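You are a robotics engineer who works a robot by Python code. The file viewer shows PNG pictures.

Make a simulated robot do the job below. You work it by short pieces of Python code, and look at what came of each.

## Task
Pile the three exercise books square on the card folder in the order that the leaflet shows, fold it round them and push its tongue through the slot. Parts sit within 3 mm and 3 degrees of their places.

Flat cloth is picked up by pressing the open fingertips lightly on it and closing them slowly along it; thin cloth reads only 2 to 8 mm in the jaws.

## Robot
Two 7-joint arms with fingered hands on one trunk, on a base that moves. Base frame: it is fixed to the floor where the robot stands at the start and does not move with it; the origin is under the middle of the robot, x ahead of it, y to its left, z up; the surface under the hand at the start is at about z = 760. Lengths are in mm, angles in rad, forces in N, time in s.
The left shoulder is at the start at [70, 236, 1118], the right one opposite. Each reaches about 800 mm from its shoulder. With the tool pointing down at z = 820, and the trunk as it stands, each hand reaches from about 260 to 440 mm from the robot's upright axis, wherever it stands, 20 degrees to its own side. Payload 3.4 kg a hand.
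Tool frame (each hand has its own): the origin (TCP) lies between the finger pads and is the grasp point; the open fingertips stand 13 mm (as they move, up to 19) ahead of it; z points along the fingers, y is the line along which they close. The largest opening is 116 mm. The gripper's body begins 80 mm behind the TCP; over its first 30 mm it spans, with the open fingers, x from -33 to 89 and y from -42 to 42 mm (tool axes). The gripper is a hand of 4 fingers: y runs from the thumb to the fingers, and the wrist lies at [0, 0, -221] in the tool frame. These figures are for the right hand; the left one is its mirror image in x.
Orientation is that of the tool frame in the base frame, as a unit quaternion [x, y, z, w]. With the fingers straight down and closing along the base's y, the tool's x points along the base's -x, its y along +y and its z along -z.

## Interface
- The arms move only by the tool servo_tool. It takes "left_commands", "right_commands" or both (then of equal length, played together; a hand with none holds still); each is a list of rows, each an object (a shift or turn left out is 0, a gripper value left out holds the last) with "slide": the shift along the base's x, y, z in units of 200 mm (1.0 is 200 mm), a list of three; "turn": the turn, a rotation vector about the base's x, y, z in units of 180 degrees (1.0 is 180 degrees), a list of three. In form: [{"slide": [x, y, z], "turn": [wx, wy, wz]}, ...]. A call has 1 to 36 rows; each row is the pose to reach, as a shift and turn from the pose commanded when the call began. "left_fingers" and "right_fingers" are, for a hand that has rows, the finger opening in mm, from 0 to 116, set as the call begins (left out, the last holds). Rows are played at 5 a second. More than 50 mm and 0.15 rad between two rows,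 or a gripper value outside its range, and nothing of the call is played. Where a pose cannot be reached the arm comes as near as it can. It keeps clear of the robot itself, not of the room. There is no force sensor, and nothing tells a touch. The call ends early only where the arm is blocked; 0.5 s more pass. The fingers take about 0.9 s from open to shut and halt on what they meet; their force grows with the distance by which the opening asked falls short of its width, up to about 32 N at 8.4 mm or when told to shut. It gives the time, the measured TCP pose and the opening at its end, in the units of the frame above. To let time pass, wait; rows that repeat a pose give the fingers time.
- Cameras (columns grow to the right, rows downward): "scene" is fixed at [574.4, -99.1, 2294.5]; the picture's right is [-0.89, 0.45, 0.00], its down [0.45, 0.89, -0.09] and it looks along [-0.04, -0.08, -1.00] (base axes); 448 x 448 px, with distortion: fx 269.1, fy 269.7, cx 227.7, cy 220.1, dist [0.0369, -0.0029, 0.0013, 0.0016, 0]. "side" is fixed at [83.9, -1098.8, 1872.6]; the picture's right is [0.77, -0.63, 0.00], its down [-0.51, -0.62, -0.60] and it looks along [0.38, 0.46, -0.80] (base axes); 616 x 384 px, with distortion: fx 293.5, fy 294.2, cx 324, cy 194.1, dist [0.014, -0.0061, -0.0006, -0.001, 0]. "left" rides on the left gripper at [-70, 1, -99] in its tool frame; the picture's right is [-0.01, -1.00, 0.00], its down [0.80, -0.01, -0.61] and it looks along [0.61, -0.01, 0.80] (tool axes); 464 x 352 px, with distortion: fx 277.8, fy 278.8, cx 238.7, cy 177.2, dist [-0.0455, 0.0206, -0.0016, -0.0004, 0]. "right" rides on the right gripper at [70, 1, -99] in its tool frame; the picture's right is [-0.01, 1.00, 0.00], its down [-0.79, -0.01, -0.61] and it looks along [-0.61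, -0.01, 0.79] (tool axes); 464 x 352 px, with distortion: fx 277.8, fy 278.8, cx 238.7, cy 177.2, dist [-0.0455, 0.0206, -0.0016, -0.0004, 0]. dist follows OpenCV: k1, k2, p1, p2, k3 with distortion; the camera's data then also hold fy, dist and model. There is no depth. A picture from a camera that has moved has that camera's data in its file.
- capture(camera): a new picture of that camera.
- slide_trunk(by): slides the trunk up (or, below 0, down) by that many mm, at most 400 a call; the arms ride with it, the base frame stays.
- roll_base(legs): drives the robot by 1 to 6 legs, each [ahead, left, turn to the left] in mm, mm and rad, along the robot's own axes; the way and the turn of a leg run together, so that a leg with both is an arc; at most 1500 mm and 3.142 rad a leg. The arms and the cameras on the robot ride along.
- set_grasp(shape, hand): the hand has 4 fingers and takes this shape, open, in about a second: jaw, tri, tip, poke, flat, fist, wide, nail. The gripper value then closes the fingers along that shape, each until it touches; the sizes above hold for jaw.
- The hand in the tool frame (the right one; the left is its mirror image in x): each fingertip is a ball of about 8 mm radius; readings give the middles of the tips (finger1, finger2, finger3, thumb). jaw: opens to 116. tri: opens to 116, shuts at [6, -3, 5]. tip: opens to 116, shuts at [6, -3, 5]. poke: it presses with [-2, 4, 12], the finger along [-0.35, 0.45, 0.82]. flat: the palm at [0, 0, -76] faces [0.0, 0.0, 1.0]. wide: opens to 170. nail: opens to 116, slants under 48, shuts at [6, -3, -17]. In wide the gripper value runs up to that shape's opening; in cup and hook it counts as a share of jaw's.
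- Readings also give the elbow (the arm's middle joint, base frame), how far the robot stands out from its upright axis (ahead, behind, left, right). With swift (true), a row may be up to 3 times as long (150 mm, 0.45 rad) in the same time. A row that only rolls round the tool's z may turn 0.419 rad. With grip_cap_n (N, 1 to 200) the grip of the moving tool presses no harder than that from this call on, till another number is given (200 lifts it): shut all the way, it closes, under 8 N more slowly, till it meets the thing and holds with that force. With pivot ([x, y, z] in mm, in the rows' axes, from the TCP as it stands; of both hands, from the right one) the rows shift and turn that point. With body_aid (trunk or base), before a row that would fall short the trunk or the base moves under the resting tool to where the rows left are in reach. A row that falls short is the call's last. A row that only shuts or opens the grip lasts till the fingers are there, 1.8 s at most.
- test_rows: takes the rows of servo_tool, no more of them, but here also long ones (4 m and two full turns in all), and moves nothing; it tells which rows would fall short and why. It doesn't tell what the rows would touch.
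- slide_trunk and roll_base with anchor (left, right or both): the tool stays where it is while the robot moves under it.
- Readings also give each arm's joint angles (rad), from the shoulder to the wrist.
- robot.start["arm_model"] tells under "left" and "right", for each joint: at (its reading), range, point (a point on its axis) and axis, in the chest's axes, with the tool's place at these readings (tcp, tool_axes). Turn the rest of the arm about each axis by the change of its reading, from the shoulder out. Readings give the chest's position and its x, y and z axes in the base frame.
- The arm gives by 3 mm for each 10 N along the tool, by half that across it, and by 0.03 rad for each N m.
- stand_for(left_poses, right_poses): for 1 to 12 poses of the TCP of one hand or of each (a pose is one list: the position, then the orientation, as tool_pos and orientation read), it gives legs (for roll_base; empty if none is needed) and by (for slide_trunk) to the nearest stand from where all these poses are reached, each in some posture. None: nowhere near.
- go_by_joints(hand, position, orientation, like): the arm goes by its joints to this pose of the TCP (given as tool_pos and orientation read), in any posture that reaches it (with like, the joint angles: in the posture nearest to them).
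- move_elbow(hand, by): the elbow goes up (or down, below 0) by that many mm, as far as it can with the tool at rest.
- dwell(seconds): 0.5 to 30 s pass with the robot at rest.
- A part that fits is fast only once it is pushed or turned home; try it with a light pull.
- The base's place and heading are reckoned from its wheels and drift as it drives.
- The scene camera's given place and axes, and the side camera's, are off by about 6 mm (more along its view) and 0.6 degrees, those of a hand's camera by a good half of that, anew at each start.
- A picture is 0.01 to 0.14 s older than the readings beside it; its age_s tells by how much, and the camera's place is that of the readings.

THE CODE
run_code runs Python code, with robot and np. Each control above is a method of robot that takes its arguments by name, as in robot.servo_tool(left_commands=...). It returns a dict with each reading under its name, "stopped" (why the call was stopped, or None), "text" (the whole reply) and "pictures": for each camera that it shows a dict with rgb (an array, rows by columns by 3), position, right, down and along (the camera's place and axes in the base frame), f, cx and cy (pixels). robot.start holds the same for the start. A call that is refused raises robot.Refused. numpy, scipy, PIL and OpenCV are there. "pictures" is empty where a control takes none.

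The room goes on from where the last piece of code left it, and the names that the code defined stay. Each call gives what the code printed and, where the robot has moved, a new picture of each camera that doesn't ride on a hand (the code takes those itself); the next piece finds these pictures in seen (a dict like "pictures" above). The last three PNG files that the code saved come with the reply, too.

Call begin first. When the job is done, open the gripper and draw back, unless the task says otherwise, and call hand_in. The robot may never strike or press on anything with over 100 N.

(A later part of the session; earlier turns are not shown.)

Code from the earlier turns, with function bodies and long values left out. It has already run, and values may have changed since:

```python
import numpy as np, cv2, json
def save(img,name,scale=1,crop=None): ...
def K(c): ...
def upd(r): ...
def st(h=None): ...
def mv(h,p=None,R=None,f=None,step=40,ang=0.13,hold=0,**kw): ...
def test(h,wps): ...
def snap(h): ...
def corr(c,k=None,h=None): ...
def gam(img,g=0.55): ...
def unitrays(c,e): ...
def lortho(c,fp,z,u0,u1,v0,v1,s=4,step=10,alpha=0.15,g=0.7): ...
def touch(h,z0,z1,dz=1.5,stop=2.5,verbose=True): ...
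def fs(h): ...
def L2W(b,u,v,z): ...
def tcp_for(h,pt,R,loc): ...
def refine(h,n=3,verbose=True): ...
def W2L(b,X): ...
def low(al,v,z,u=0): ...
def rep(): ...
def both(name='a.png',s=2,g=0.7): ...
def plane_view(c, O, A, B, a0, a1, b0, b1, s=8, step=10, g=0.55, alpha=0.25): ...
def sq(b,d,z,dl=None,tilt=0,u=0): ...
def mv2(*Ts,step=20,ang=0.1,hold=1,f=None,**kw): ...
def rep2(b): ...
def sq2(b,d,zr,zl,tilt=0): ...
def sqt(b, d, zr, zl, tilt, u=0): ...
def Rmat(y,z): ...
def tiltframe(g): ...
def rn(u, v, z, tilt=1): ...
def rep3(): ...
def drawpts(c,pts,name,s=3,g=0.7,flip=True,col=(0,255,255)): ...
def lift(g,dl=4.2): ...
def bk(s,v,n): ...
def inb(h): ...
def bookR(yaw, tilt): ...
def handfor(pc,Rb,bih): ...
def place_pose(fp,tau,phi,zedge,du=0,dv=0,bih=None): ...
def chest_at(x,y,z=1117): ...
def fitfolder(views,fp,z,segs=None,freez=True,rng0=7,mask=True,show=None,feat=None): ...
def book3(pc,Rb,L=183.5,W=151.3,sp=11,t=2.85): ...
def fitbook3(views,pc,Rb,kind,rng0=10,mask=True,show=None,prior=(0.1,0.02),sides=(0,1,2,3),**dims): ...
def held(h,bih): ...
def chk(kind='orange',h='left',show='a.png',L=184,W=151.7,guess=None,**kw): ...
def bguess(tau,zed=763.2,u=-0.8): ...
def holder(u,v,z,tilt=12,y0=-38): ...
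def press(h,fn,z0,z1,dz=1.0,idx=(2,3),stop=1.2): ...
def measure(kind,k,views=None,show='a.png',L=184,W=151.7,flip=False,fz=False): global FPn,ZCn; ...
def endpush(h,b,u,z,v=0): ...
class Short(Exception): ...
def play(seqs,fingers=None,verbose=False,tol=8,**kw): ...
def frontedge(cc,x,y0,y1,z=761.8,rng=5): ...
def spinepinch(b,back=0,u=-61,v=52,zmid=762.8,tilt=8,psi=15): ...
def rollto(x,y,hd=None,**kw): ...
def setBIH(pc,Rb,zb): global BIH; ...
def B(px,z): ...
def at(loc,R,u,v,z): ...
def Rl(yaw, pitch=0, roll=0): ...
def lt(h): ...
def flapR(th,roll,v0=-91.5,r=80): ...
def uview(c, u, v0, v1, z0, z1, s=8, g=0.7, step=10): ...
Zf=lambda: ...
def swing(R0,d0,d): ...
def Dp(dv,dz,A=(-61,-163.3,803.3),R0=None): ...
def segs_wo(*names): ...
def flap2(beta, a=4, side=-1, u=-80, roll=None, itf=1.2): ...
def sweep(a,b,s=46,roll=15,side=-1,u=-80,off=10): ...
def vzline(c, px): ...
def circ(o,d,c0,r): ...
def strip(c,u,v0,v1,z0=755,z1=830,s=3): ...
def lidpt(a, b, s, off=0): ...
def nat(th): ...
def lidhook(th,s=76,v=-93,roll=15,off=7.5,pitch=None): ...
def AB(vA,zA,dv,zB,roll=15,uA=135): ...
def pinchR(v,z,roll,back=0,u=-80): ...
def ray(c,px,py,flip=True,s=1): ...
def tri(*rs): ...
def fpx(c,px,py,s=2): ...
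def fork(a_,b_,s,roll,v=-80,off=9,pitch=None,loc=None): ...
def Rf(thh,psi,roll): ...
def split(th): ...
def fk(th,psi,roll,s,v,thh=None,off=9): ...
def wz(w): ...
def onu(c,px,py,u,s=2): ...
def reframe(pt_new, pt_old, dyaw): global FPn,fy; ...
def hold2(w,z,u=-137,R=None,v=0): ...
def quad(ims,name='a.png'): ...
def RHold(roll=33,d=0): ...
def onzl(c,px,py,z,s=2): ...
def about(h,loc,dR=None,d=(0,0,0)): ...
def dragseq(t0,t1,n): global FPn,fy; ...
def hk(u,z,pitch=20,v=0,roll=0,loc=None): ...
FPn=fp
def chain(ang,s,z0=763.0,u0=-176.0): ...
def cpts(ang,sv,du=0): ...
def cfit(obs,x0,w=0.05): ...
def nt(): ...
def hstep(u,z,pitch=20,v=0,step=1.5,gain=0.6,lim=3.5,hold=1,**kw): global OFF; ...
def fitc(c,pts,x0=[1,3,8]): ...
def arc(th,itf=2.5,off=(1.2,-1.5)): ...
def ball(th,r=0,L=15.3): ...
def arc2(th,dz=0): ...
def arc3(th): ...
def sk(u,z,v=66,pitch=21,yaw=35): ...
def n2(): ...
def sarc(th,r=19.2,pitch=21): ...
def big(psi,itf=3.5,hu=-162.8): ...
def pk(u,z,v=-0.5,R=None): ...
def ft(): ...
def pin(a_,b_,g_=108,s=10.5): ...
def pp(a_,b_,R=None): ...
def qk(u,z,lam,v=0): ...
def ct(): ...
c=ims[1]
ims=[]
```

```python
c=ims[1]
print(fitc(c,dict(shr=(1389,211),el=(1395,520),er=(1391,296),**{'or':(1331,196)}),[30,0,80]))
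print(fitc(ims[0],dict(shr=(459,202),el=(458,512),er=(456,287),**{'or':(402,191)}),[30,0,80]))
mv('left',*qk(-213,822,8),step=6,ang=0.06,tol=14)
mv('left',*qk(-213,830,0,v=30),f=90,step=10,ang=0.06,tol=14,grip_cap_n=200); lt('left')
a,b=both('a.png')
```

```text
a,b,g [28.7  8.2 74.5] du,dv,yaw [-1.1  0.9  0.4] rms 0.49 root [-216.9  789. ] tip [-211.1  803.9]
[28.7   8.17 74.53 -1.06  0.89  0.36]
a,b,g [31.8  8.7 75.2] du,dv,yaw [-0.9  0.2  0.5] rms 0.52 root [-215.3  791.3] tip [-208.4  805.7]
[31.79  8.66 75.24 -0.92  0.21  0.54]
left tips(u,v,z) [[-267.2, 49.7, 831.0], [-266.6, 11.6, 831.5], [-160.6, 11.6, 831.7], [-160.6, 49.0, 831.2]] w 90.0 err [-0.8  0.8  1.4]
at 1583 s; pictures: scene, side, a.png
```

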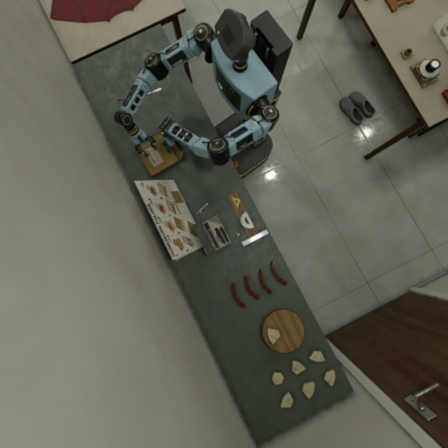

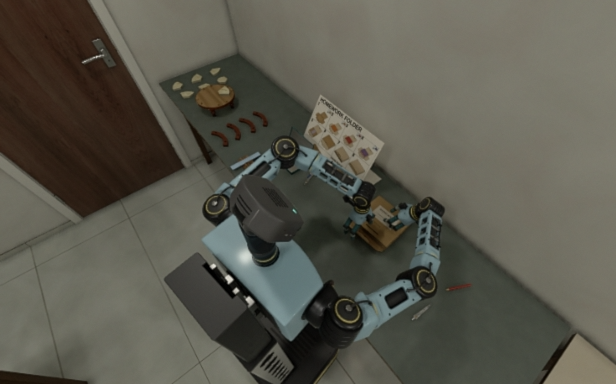

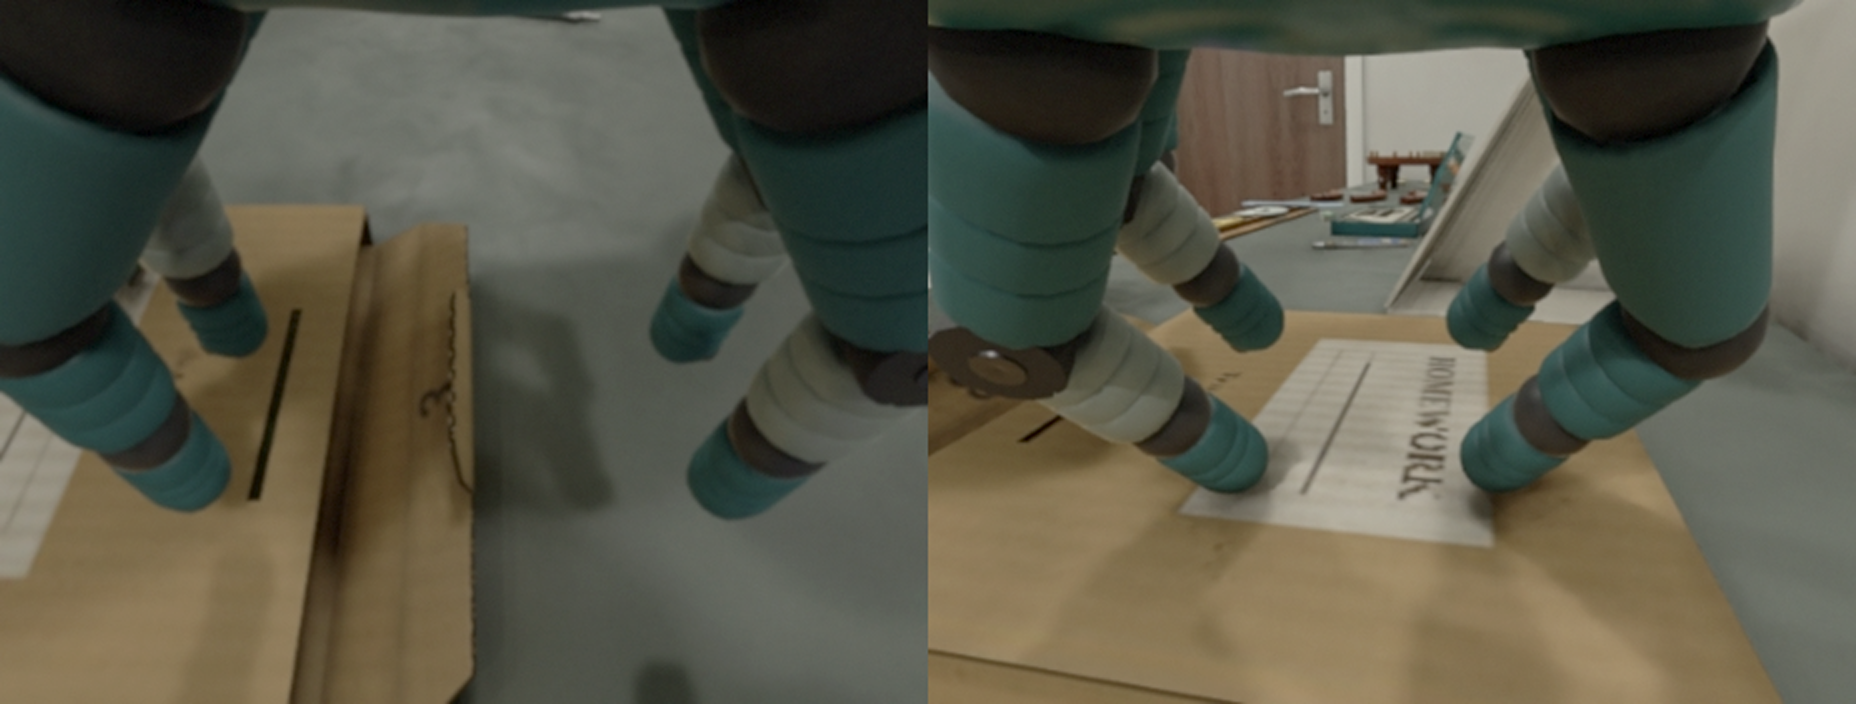

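```python
x=fitc(a,dict(shr=(467,225),el=(450,450),er=(455,294),rl=(471,492),shl=(473,675),ir=(371,246),**{'or':(419,225)}),[30,5,80])
save(gam(a['rgb'][::-1,::-1][90:352,110:280],0.6),'a.png',5)
print(W2L(FPn,np.array([corr(a)['position']])))
```

```text
a,b,g [28.9  2.3 77.9] du,dv,yaw [-0.4  0.3  0.1] rms 0.82 root [-218.1  787.3] tip [-212.9  802.4]
[[-213.65   95.22  933.34]]
at 1583 s; pictures: a.png
```

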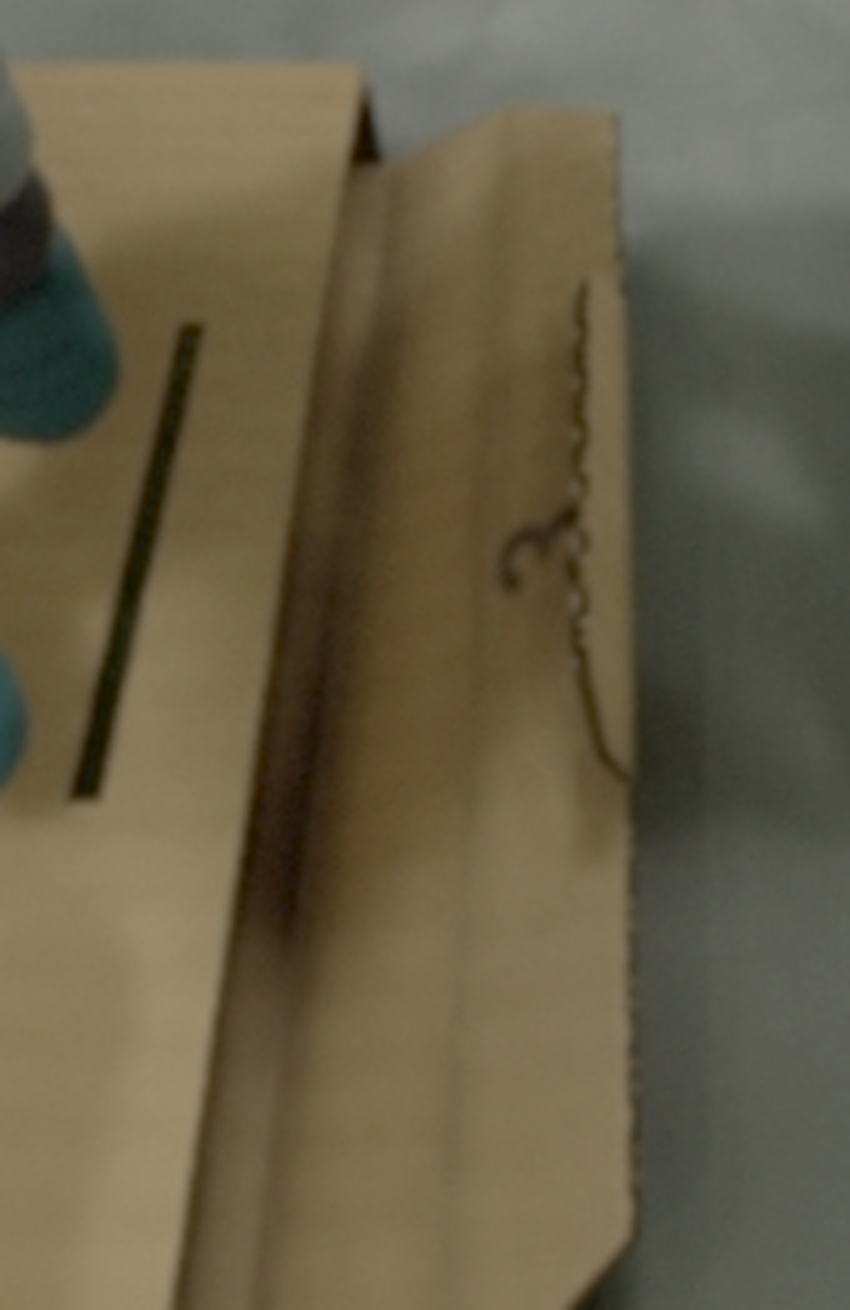

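```python
WO=26
def nk(u,z,pitch=0,v=0,w=None):
    w=WO if w is None else w
    return at([0,w/2+8,5],Rl(90,pitch,0),u,v,z)
mv('left',*nk(-232,828),f=WO,step=10,tol=14,hold=2); lt('left')
mv('left',*nk(-230,802),step=6,tol=14); lt('left')
ims=[snap('left')]
for u,z in [(-222,802),(-215,803),(-210.5,801.5)]:
    mv('left',*nk(u,z),step=2,tol=14); lt('left'); ims.append(snap('left'))
quad(ims)
```

```text
left tips(u,v,z) [[-232.3, 19.5, 829.5], [-232.9, -18.5, 829.1], [-191.1, -19.3, 828.2], [-192.5, 17.8, 828.7]] w 24.6 err [-1.3  0.1  0.8]
left tips(u,v,z) [[-231.8, 20.8, 804.2], [-232.2, -17.2, 803.5], [-190.4, -17.9, 802.6], [-190.0, 19.7, 803.6]] w 25.2 err [-2.7  1.3  1.2]
left tips(u,v,z) [[-222.0, 20.7, 804.1], [-222.4, -17.3, 803.4], [-180.6, -18.1, 802.5], [-180.2, 19.5, 803.5]] w 25.2 err [-0.8  1.3  1.1]
left tips(u,v,z) [[-215.9, 19.8, 803.8], [-216.6, -18.1, 804.0], [-174.8, -18.8, 803.1], [-174.4, 18.8, 804.1]] w 25.3 err [-2.   0.5  0.7]
left tips(u,v,z) [[-211.5, 20.4, 802.3], [-211.5, -16.9, 803.8], [-168.6, -17.4, 802.5], [-168.2, 20.2, 803.5]] w 25.4 err [-0.4  2.   1.6]
at 1590 s; pictures: scene, side, a.png
```

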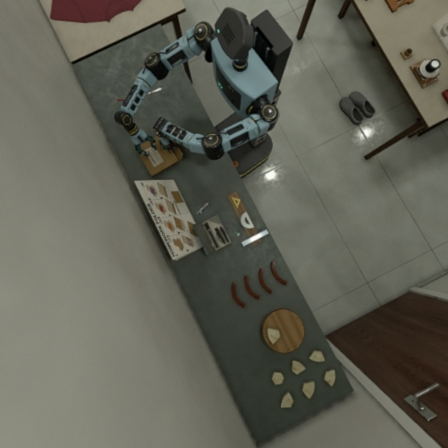

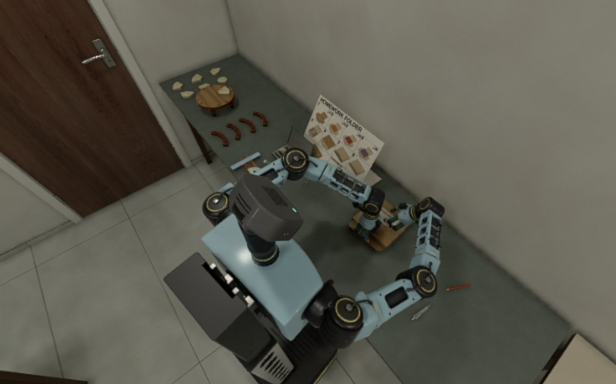

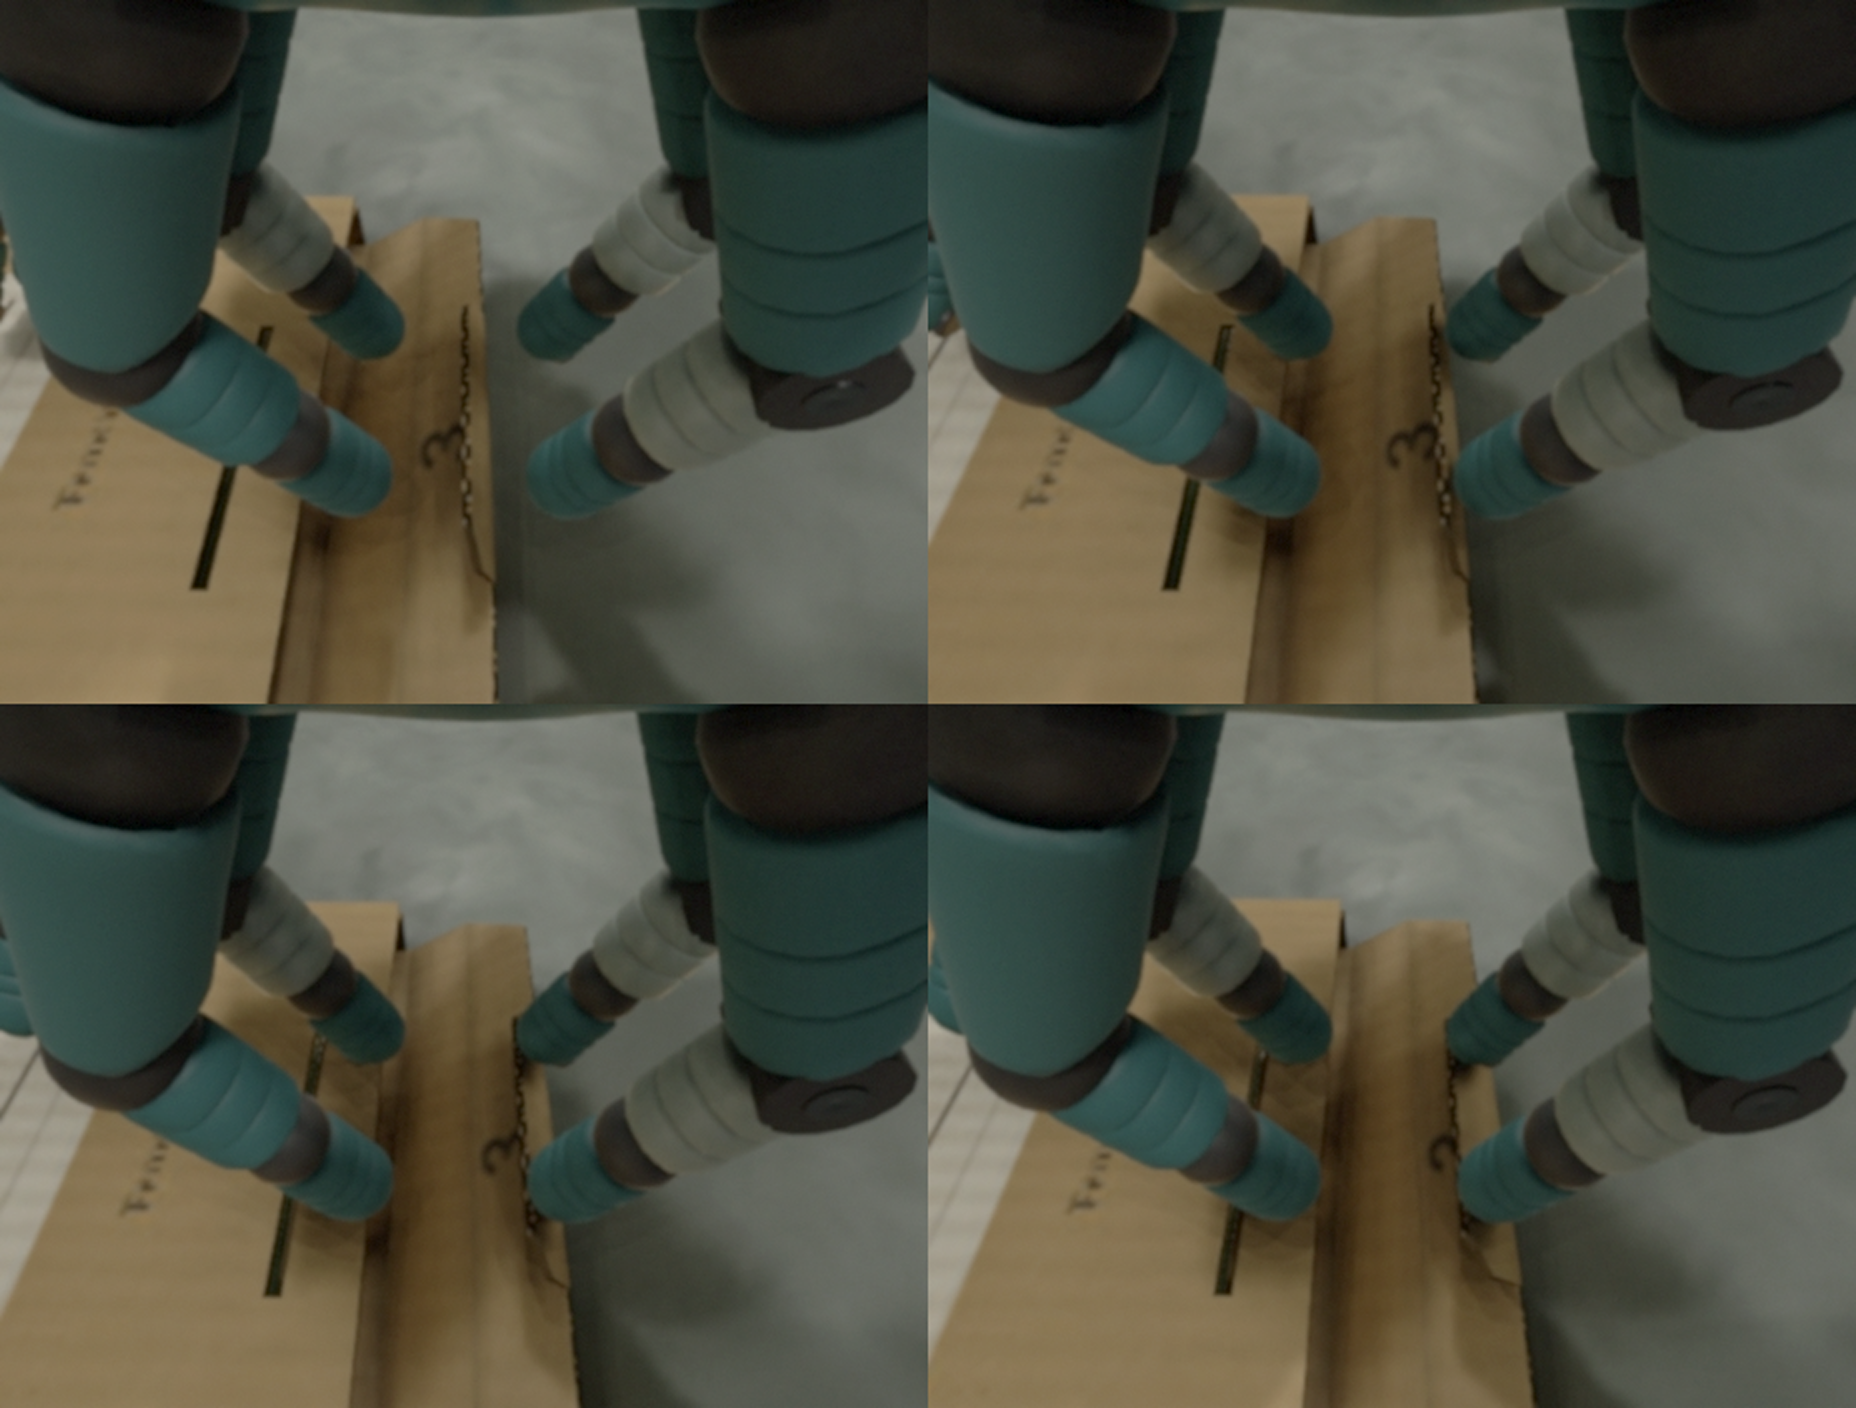

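```python
x=fitc(ims[3],dict(shr=(1467,922),el=(1466,1232),rl=(1521,1284),ir=(1347,948),**{'or':(1408,922)}),[30,5,100])
ims=[]
for u,z in [(-210.5,798),(-210.5,795.5)]:
    mv('left',*nk(u,z),step=1.5,tol=14); lt('left'); ims.append(snap('left'))
quad(ims)
```

```text
a,b,g [ 28.    9.2 100.7] du,dv,yaw [-0.2 -1.6  0.5] rms 0.33 root [-217.   788.8] tip [-205.2  799.5]
left tips(u,v,z) [[-212.4, 20.5, 800.3], [-212.2, -17.9, 799.5], [-169.9, -18.8, 799.5], [-169.5, 18.8, 800.5]] w 24.8 err [-1.6  0.5  2.1]
left tips(u,v,z) [[-210.5, 18.4, 798.4], [-210.9, -19.4, 796.4], [-168.6, -20.2, 796.4], [-168.3, 17.4, 797.4]] w 25.3 err [-0.2 -0.8  1.5]
at 1592 s; pictures: scene, side, a.png
```

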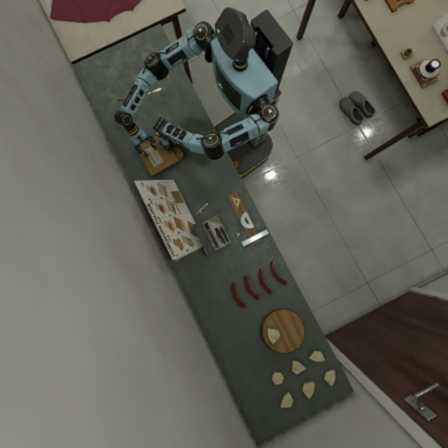

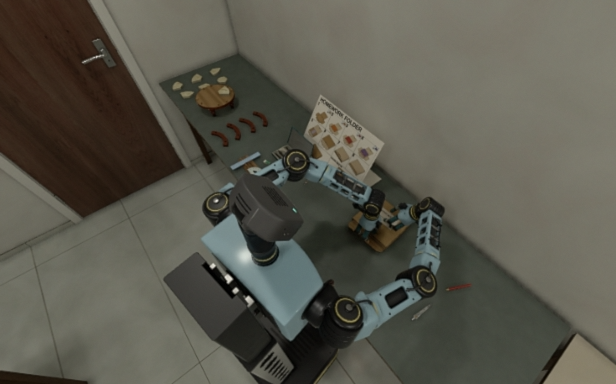

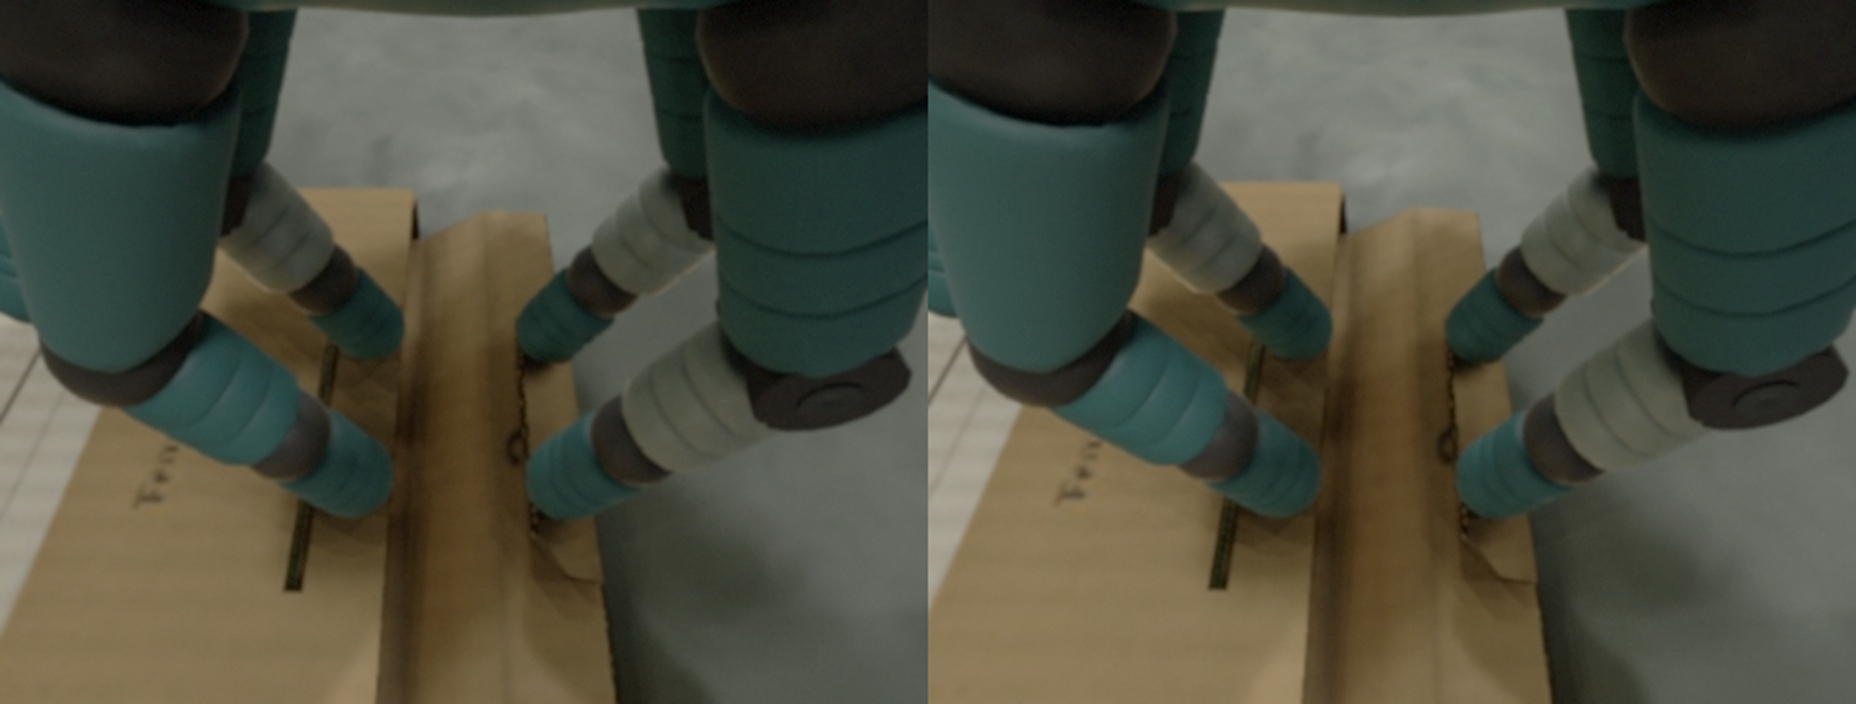

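```python
x=fitc(ims[1],dict(shr=(1476,211),el=(1465,537),rl=(1536,583),ir=(1348,236),**{'or':(1413,208)}),[30,5,110])
mv('left',*nk(-209,794.5),step=1,tol=14); lt('left'); 
upd(robot.dwell(seconds=1.5))
ims=[snap('left')]
mv('left',*nk(-214,800),step=3,tol=14); mv('left',*nk(-228,808),step=5,tol=14);  lt('left'); ims.append(snap('left'))
quad(ims)
```

```text
a,b,g [ 24.    9.4 118.7] du,dv,yaw [-0.2  2.2  0.2] rms 0.9 root [-218.7  785.9] tip [-204.5  793.4]
left tips(u,v,z) [[-211.5, 18.5, 795.8], [-211.0, -18.8, 796.8], [-167.7, -19.9, 795.9], [-167.3, 17.7, 796.9]] w 25.2 err [-0.8 -0.5  2. ]
left tips(u,v,z) [[-228.4, 20.2, 809.4], [-228.0, -17.5, 808.8], [-185.6, -18.5, 808.6], [-185.3, 19.1, 809.7]] w 24.5 err [0.1 1.  1.2]
at 1597 s; pictures: scene, side, a.png
```

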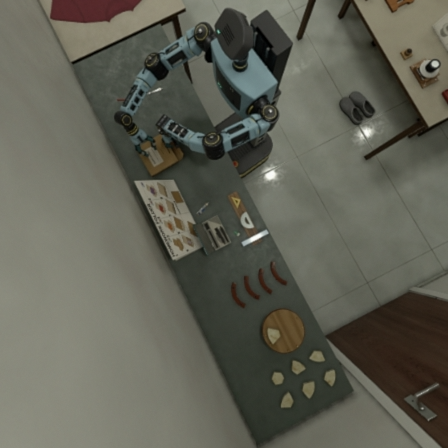

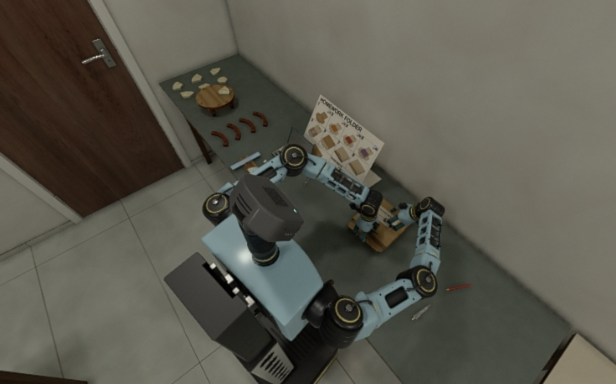

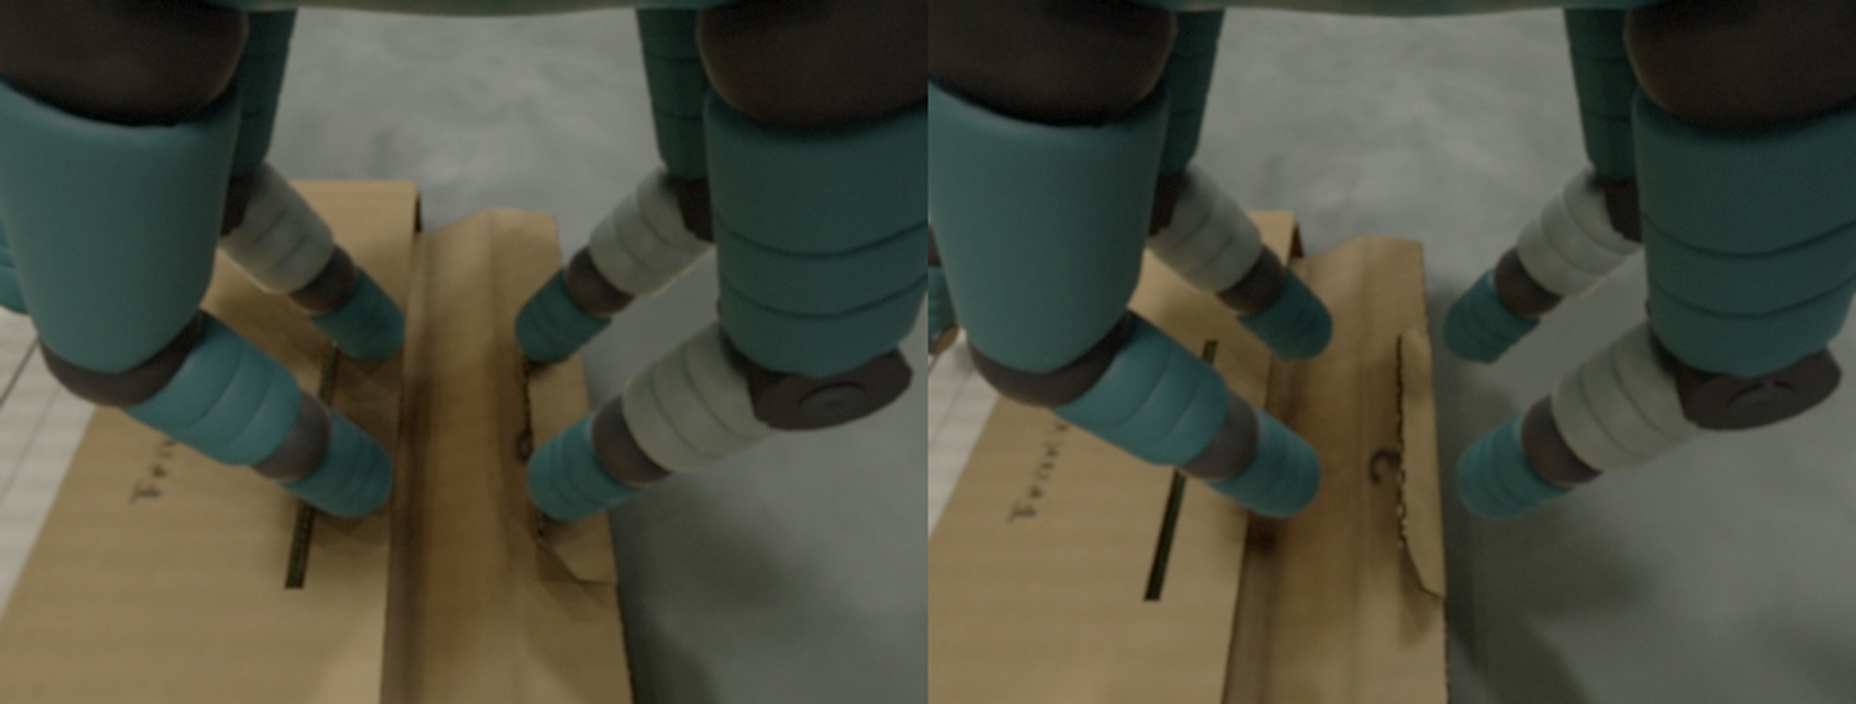

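```python
x=fitc(ims[0],dict(shr=(554,214),el=(541,538),rl=(617,584),ir=(421,234),**{'or':(491,208)}),[30,5,110])
x=fitc(ims[1],dict(shr=(1421,241),el=(1404,543),er=(1399,336),rl=(1443,598),ir=(1302,258),**{'or':(1366,236)}),[30,5,110])
```

```text
a,b,g [ 24.    6.3 128.5] du,dv,yaw [-0.3  1.4  0.2] rms 0.42 root [-219.3  784.9] tip [-204.4  790.7]
a,b,g [23.1  8.5 91.4] du,dv,yaw [0.  0.1 0.3] rms 0.37 root [-219.2  785. ] tip [-210.5  798.4]
at 1597 s; pictures: none, as the robot has not moved
```

```python
WO=36
test('left',[nk(-237,810,30,8),nk(-236,776,30,8),nk(-217,776,30,8),nk(-204,795,30,8),nk(-183,804,30,8),nk(-168,805,30,8)])
mv('left',*nk(-237,812,10,8),f=WO,step=6,tol=14)
mv('left',*nk(-237,805,30,8),step=6,tol=14); lt('left')
ims=[snap('left')]
mv('left',*nk(-236,777,30,8),step=6,tol=14); lt('left')
ims.append(snap('left')); quad(ims)
```

```text
every row is in reach
left fingertips at the last pose, as now bent (base frame): [[643.0, -698.0, 809.0], [647.0, -736.0, 809.0], [682.0, -732.0, 829.0], [680.0, -696.0, 830.0]]
left tips(u,v,z) [[-238.2, 27.1, 805.3], [-236.7, -10.9, 805.7], [-192.1, -10.4, 831.8], [-191.9, 25.6, 831.0]] w 34.6 err [-0.1 -0.2  0.4]
left tips(u,v,z) [[-237.8, 27.4, 777.9], [-236.2, -10.6, 778.4], [-191.7, -10.0, 804.4], [-191.5, 26.0, 803.5]] w 34.6 err [-0.7  0.1  1. ]
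at 1601 s; pictures: scene, side, a.png
```

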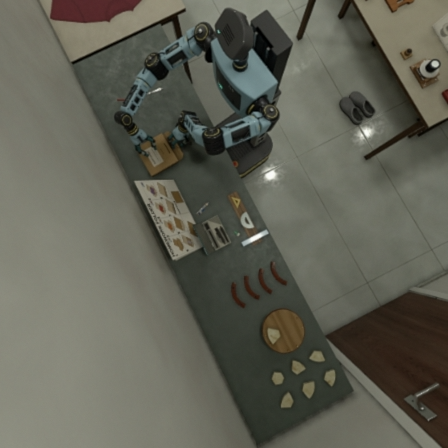

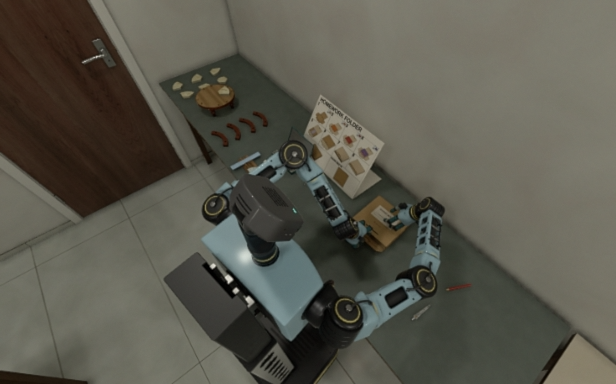

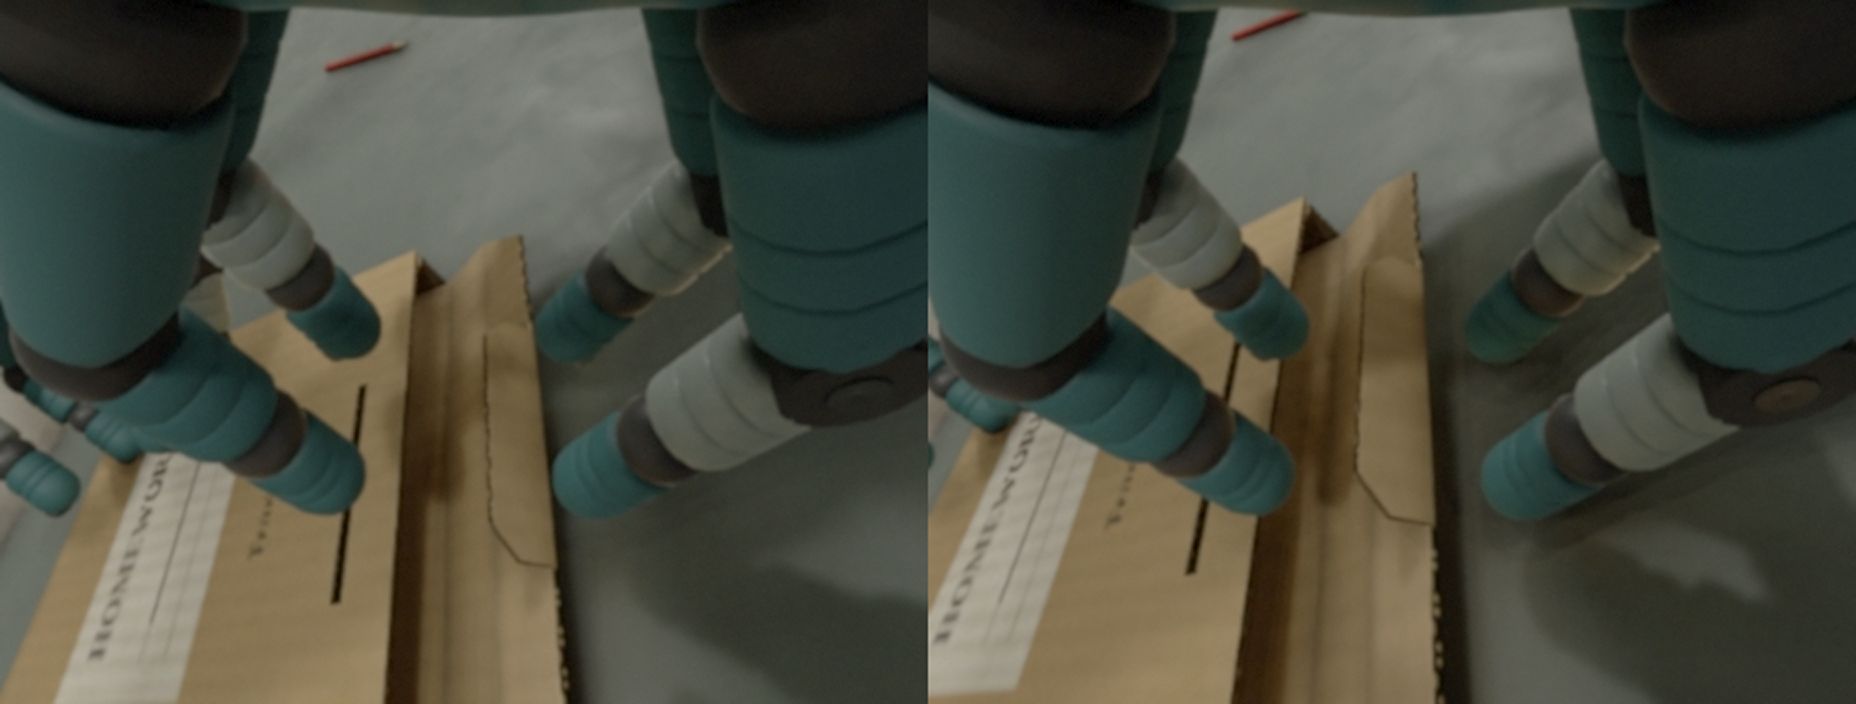

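```python
mv('left',*nk(-230,773.5,30,8),step=4,tol=14); lt('left')
ims=[]
for u,z in [(-218,773.5),(-213,783),(-206,791.5),(-197,798)]:
    mv('left',*nk(u,z,30,8),step=3,tol=14); lt('left'); ims.append(snap('left'))
quad(ims); lt('right')
```

```text
left tips(u,v,z) [[-233.7, 28.8, 773.5], [-232.3, -9.2, 773.9], [-187.7, -8.8, 799.8], [-187.3, 27.2, 798.9]] w 34.6 err [-2.7  1.2 -0. ]
left tips(u,v,z) [[-220.3, 28.7, 773.5], [-218.8, -9.3, 773.8], [-174.2, -8.9, 799.8], [-173.9, 27.1, 799.1]] w 34.6 err [-1.3  1.3 -0. ]
left tips(u,v,z) [[-214.6, 26.8, 783.4], [-214.7, -10.6, 784.0], [-168.9, -10.0, 810.5], [-168.6, 26.0, 809.8]] w 35.4 err [-0.8  0.2  1.2]
left tips(u,v,z) [[-207.1, 26.0, 791.7], [-206.9, -11.7, 791.9], [-161.3, -10.9, 818.1], [-161.1, 25.1, 817.4]] w 35.3 err [-0.2 -0.7  0.3]
left tips(u,v,z) [[-198.5, 26.5, 798.7], [-198.4, -11.2, 798.9], [-152.7, -10.3, 825.1], [-152.5, 25.7, 824.3]] w 35.0 err [-0.7 -0.1  0.8]
right tips(u,v,z) [[-92.1, -46.9, 793.0], [-97.4, -15.3, 814.1], [-42.8, -5.7, 814.6], [-36.5, -35.9, 794.6]] w 39.4 err [1.4 0.3 4.4]
at 1607 s; pictures: scene, side, a.png
```

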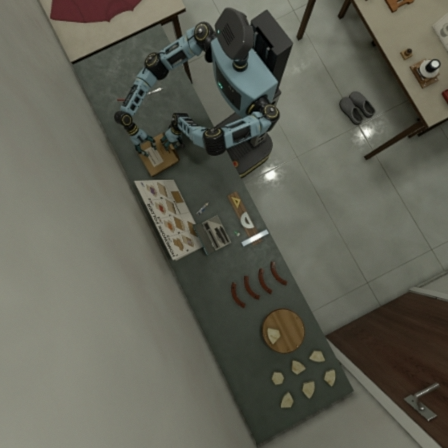

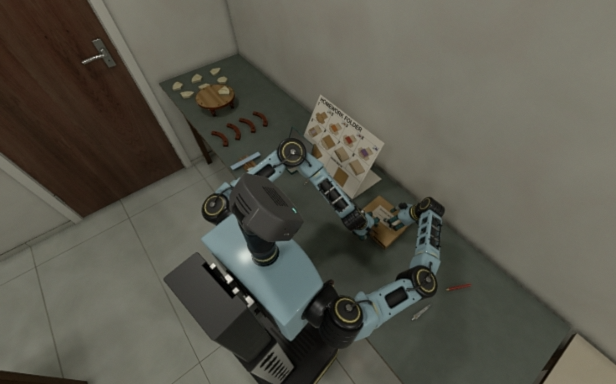

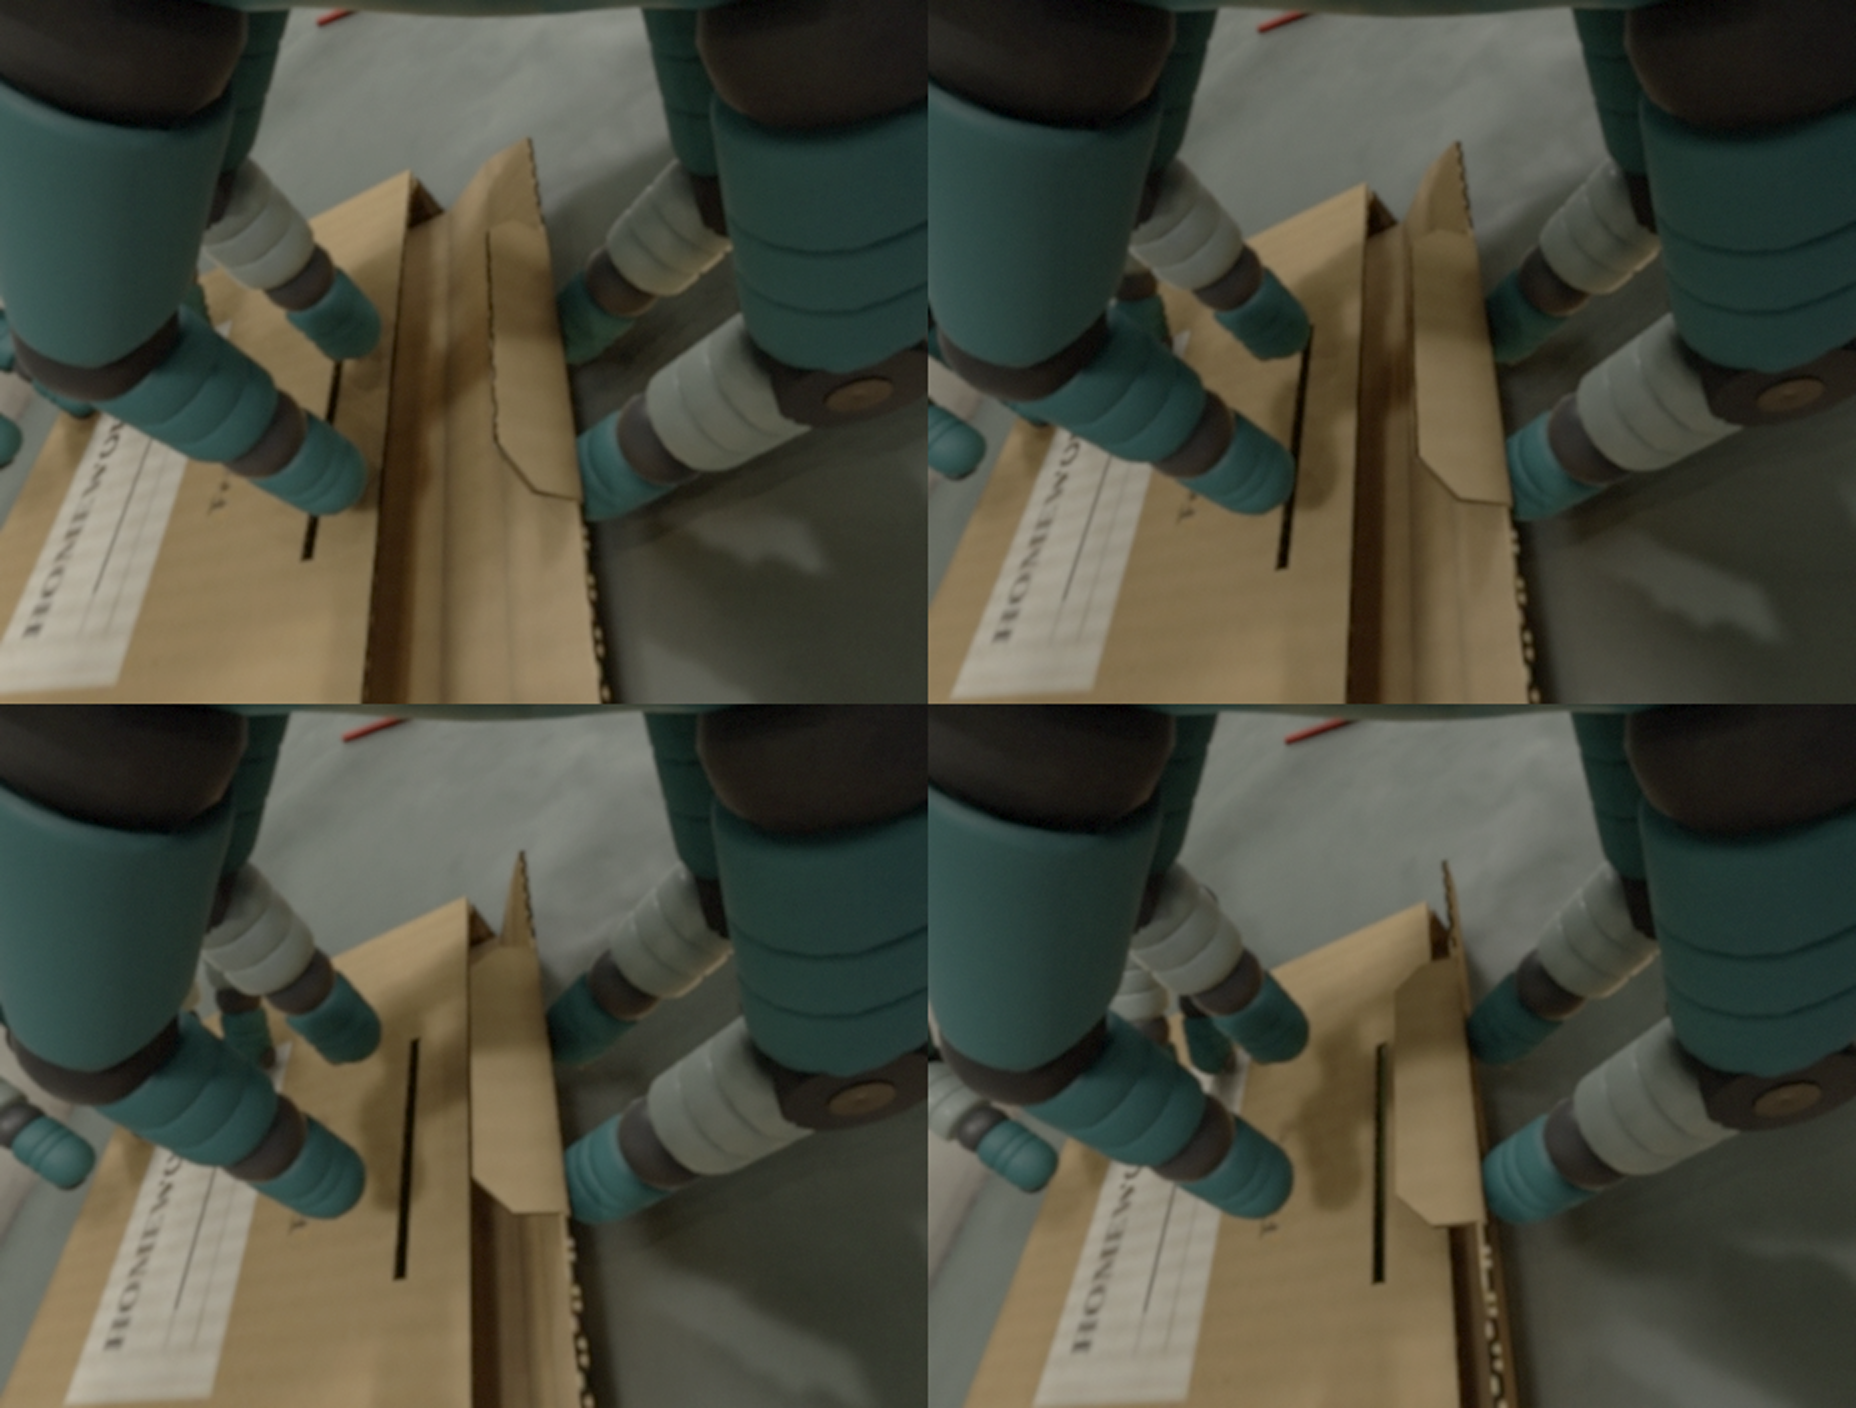

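```python
x=fitc(ims[3],dict(shr=(1444,861),el=(1396,1195),er=(1396,986),rl=(1477,1222)),[60,10,91])
ims=[]
for u,z in [(-190,801),(-183,802.5)]:
    mv('left',*nk(u,z,30,8),step=2.5,tol=14); lt('left'); ims.append(snap('left'))
ims.append(snap('right'))
quad(ims); lt('right')
```

```text
a,b,g [58.  28.2 77.2] du,dv,yaw [ 0.   0.1 -0.3] rms 0.91 root [-191.4  807.5] tip [-176.1  812.1]
left tips(u,v,z) [[-192.6, 27.4, 802.0], [-192.5, -10.9, 801.4], [-146.9, -10.1, 827.7], [-146.6, 25.9, 826.8]] w 35.0 err [-1.8  0.   0.3]
left tips(u,v,z) [[-184.0, 27.5, 800.4], [-184.5, -10.8, 801.2], [-138.9, -10.0, 827.5], [-138.6, 26.0, 826.6]] w 34.8 err [-0.8  0.3 -1.4]
right tips(u,v,z) [[-92.0, -46.3, 793.3], [-97.5, -15.3, 814.0], [-43.1, -5.3, 814.5], [-37.0, -36.6, 793.7]] w 40.4 err [1.3 0.5 4.3]
at 1610 s; pictures: scene, side, a.png
```

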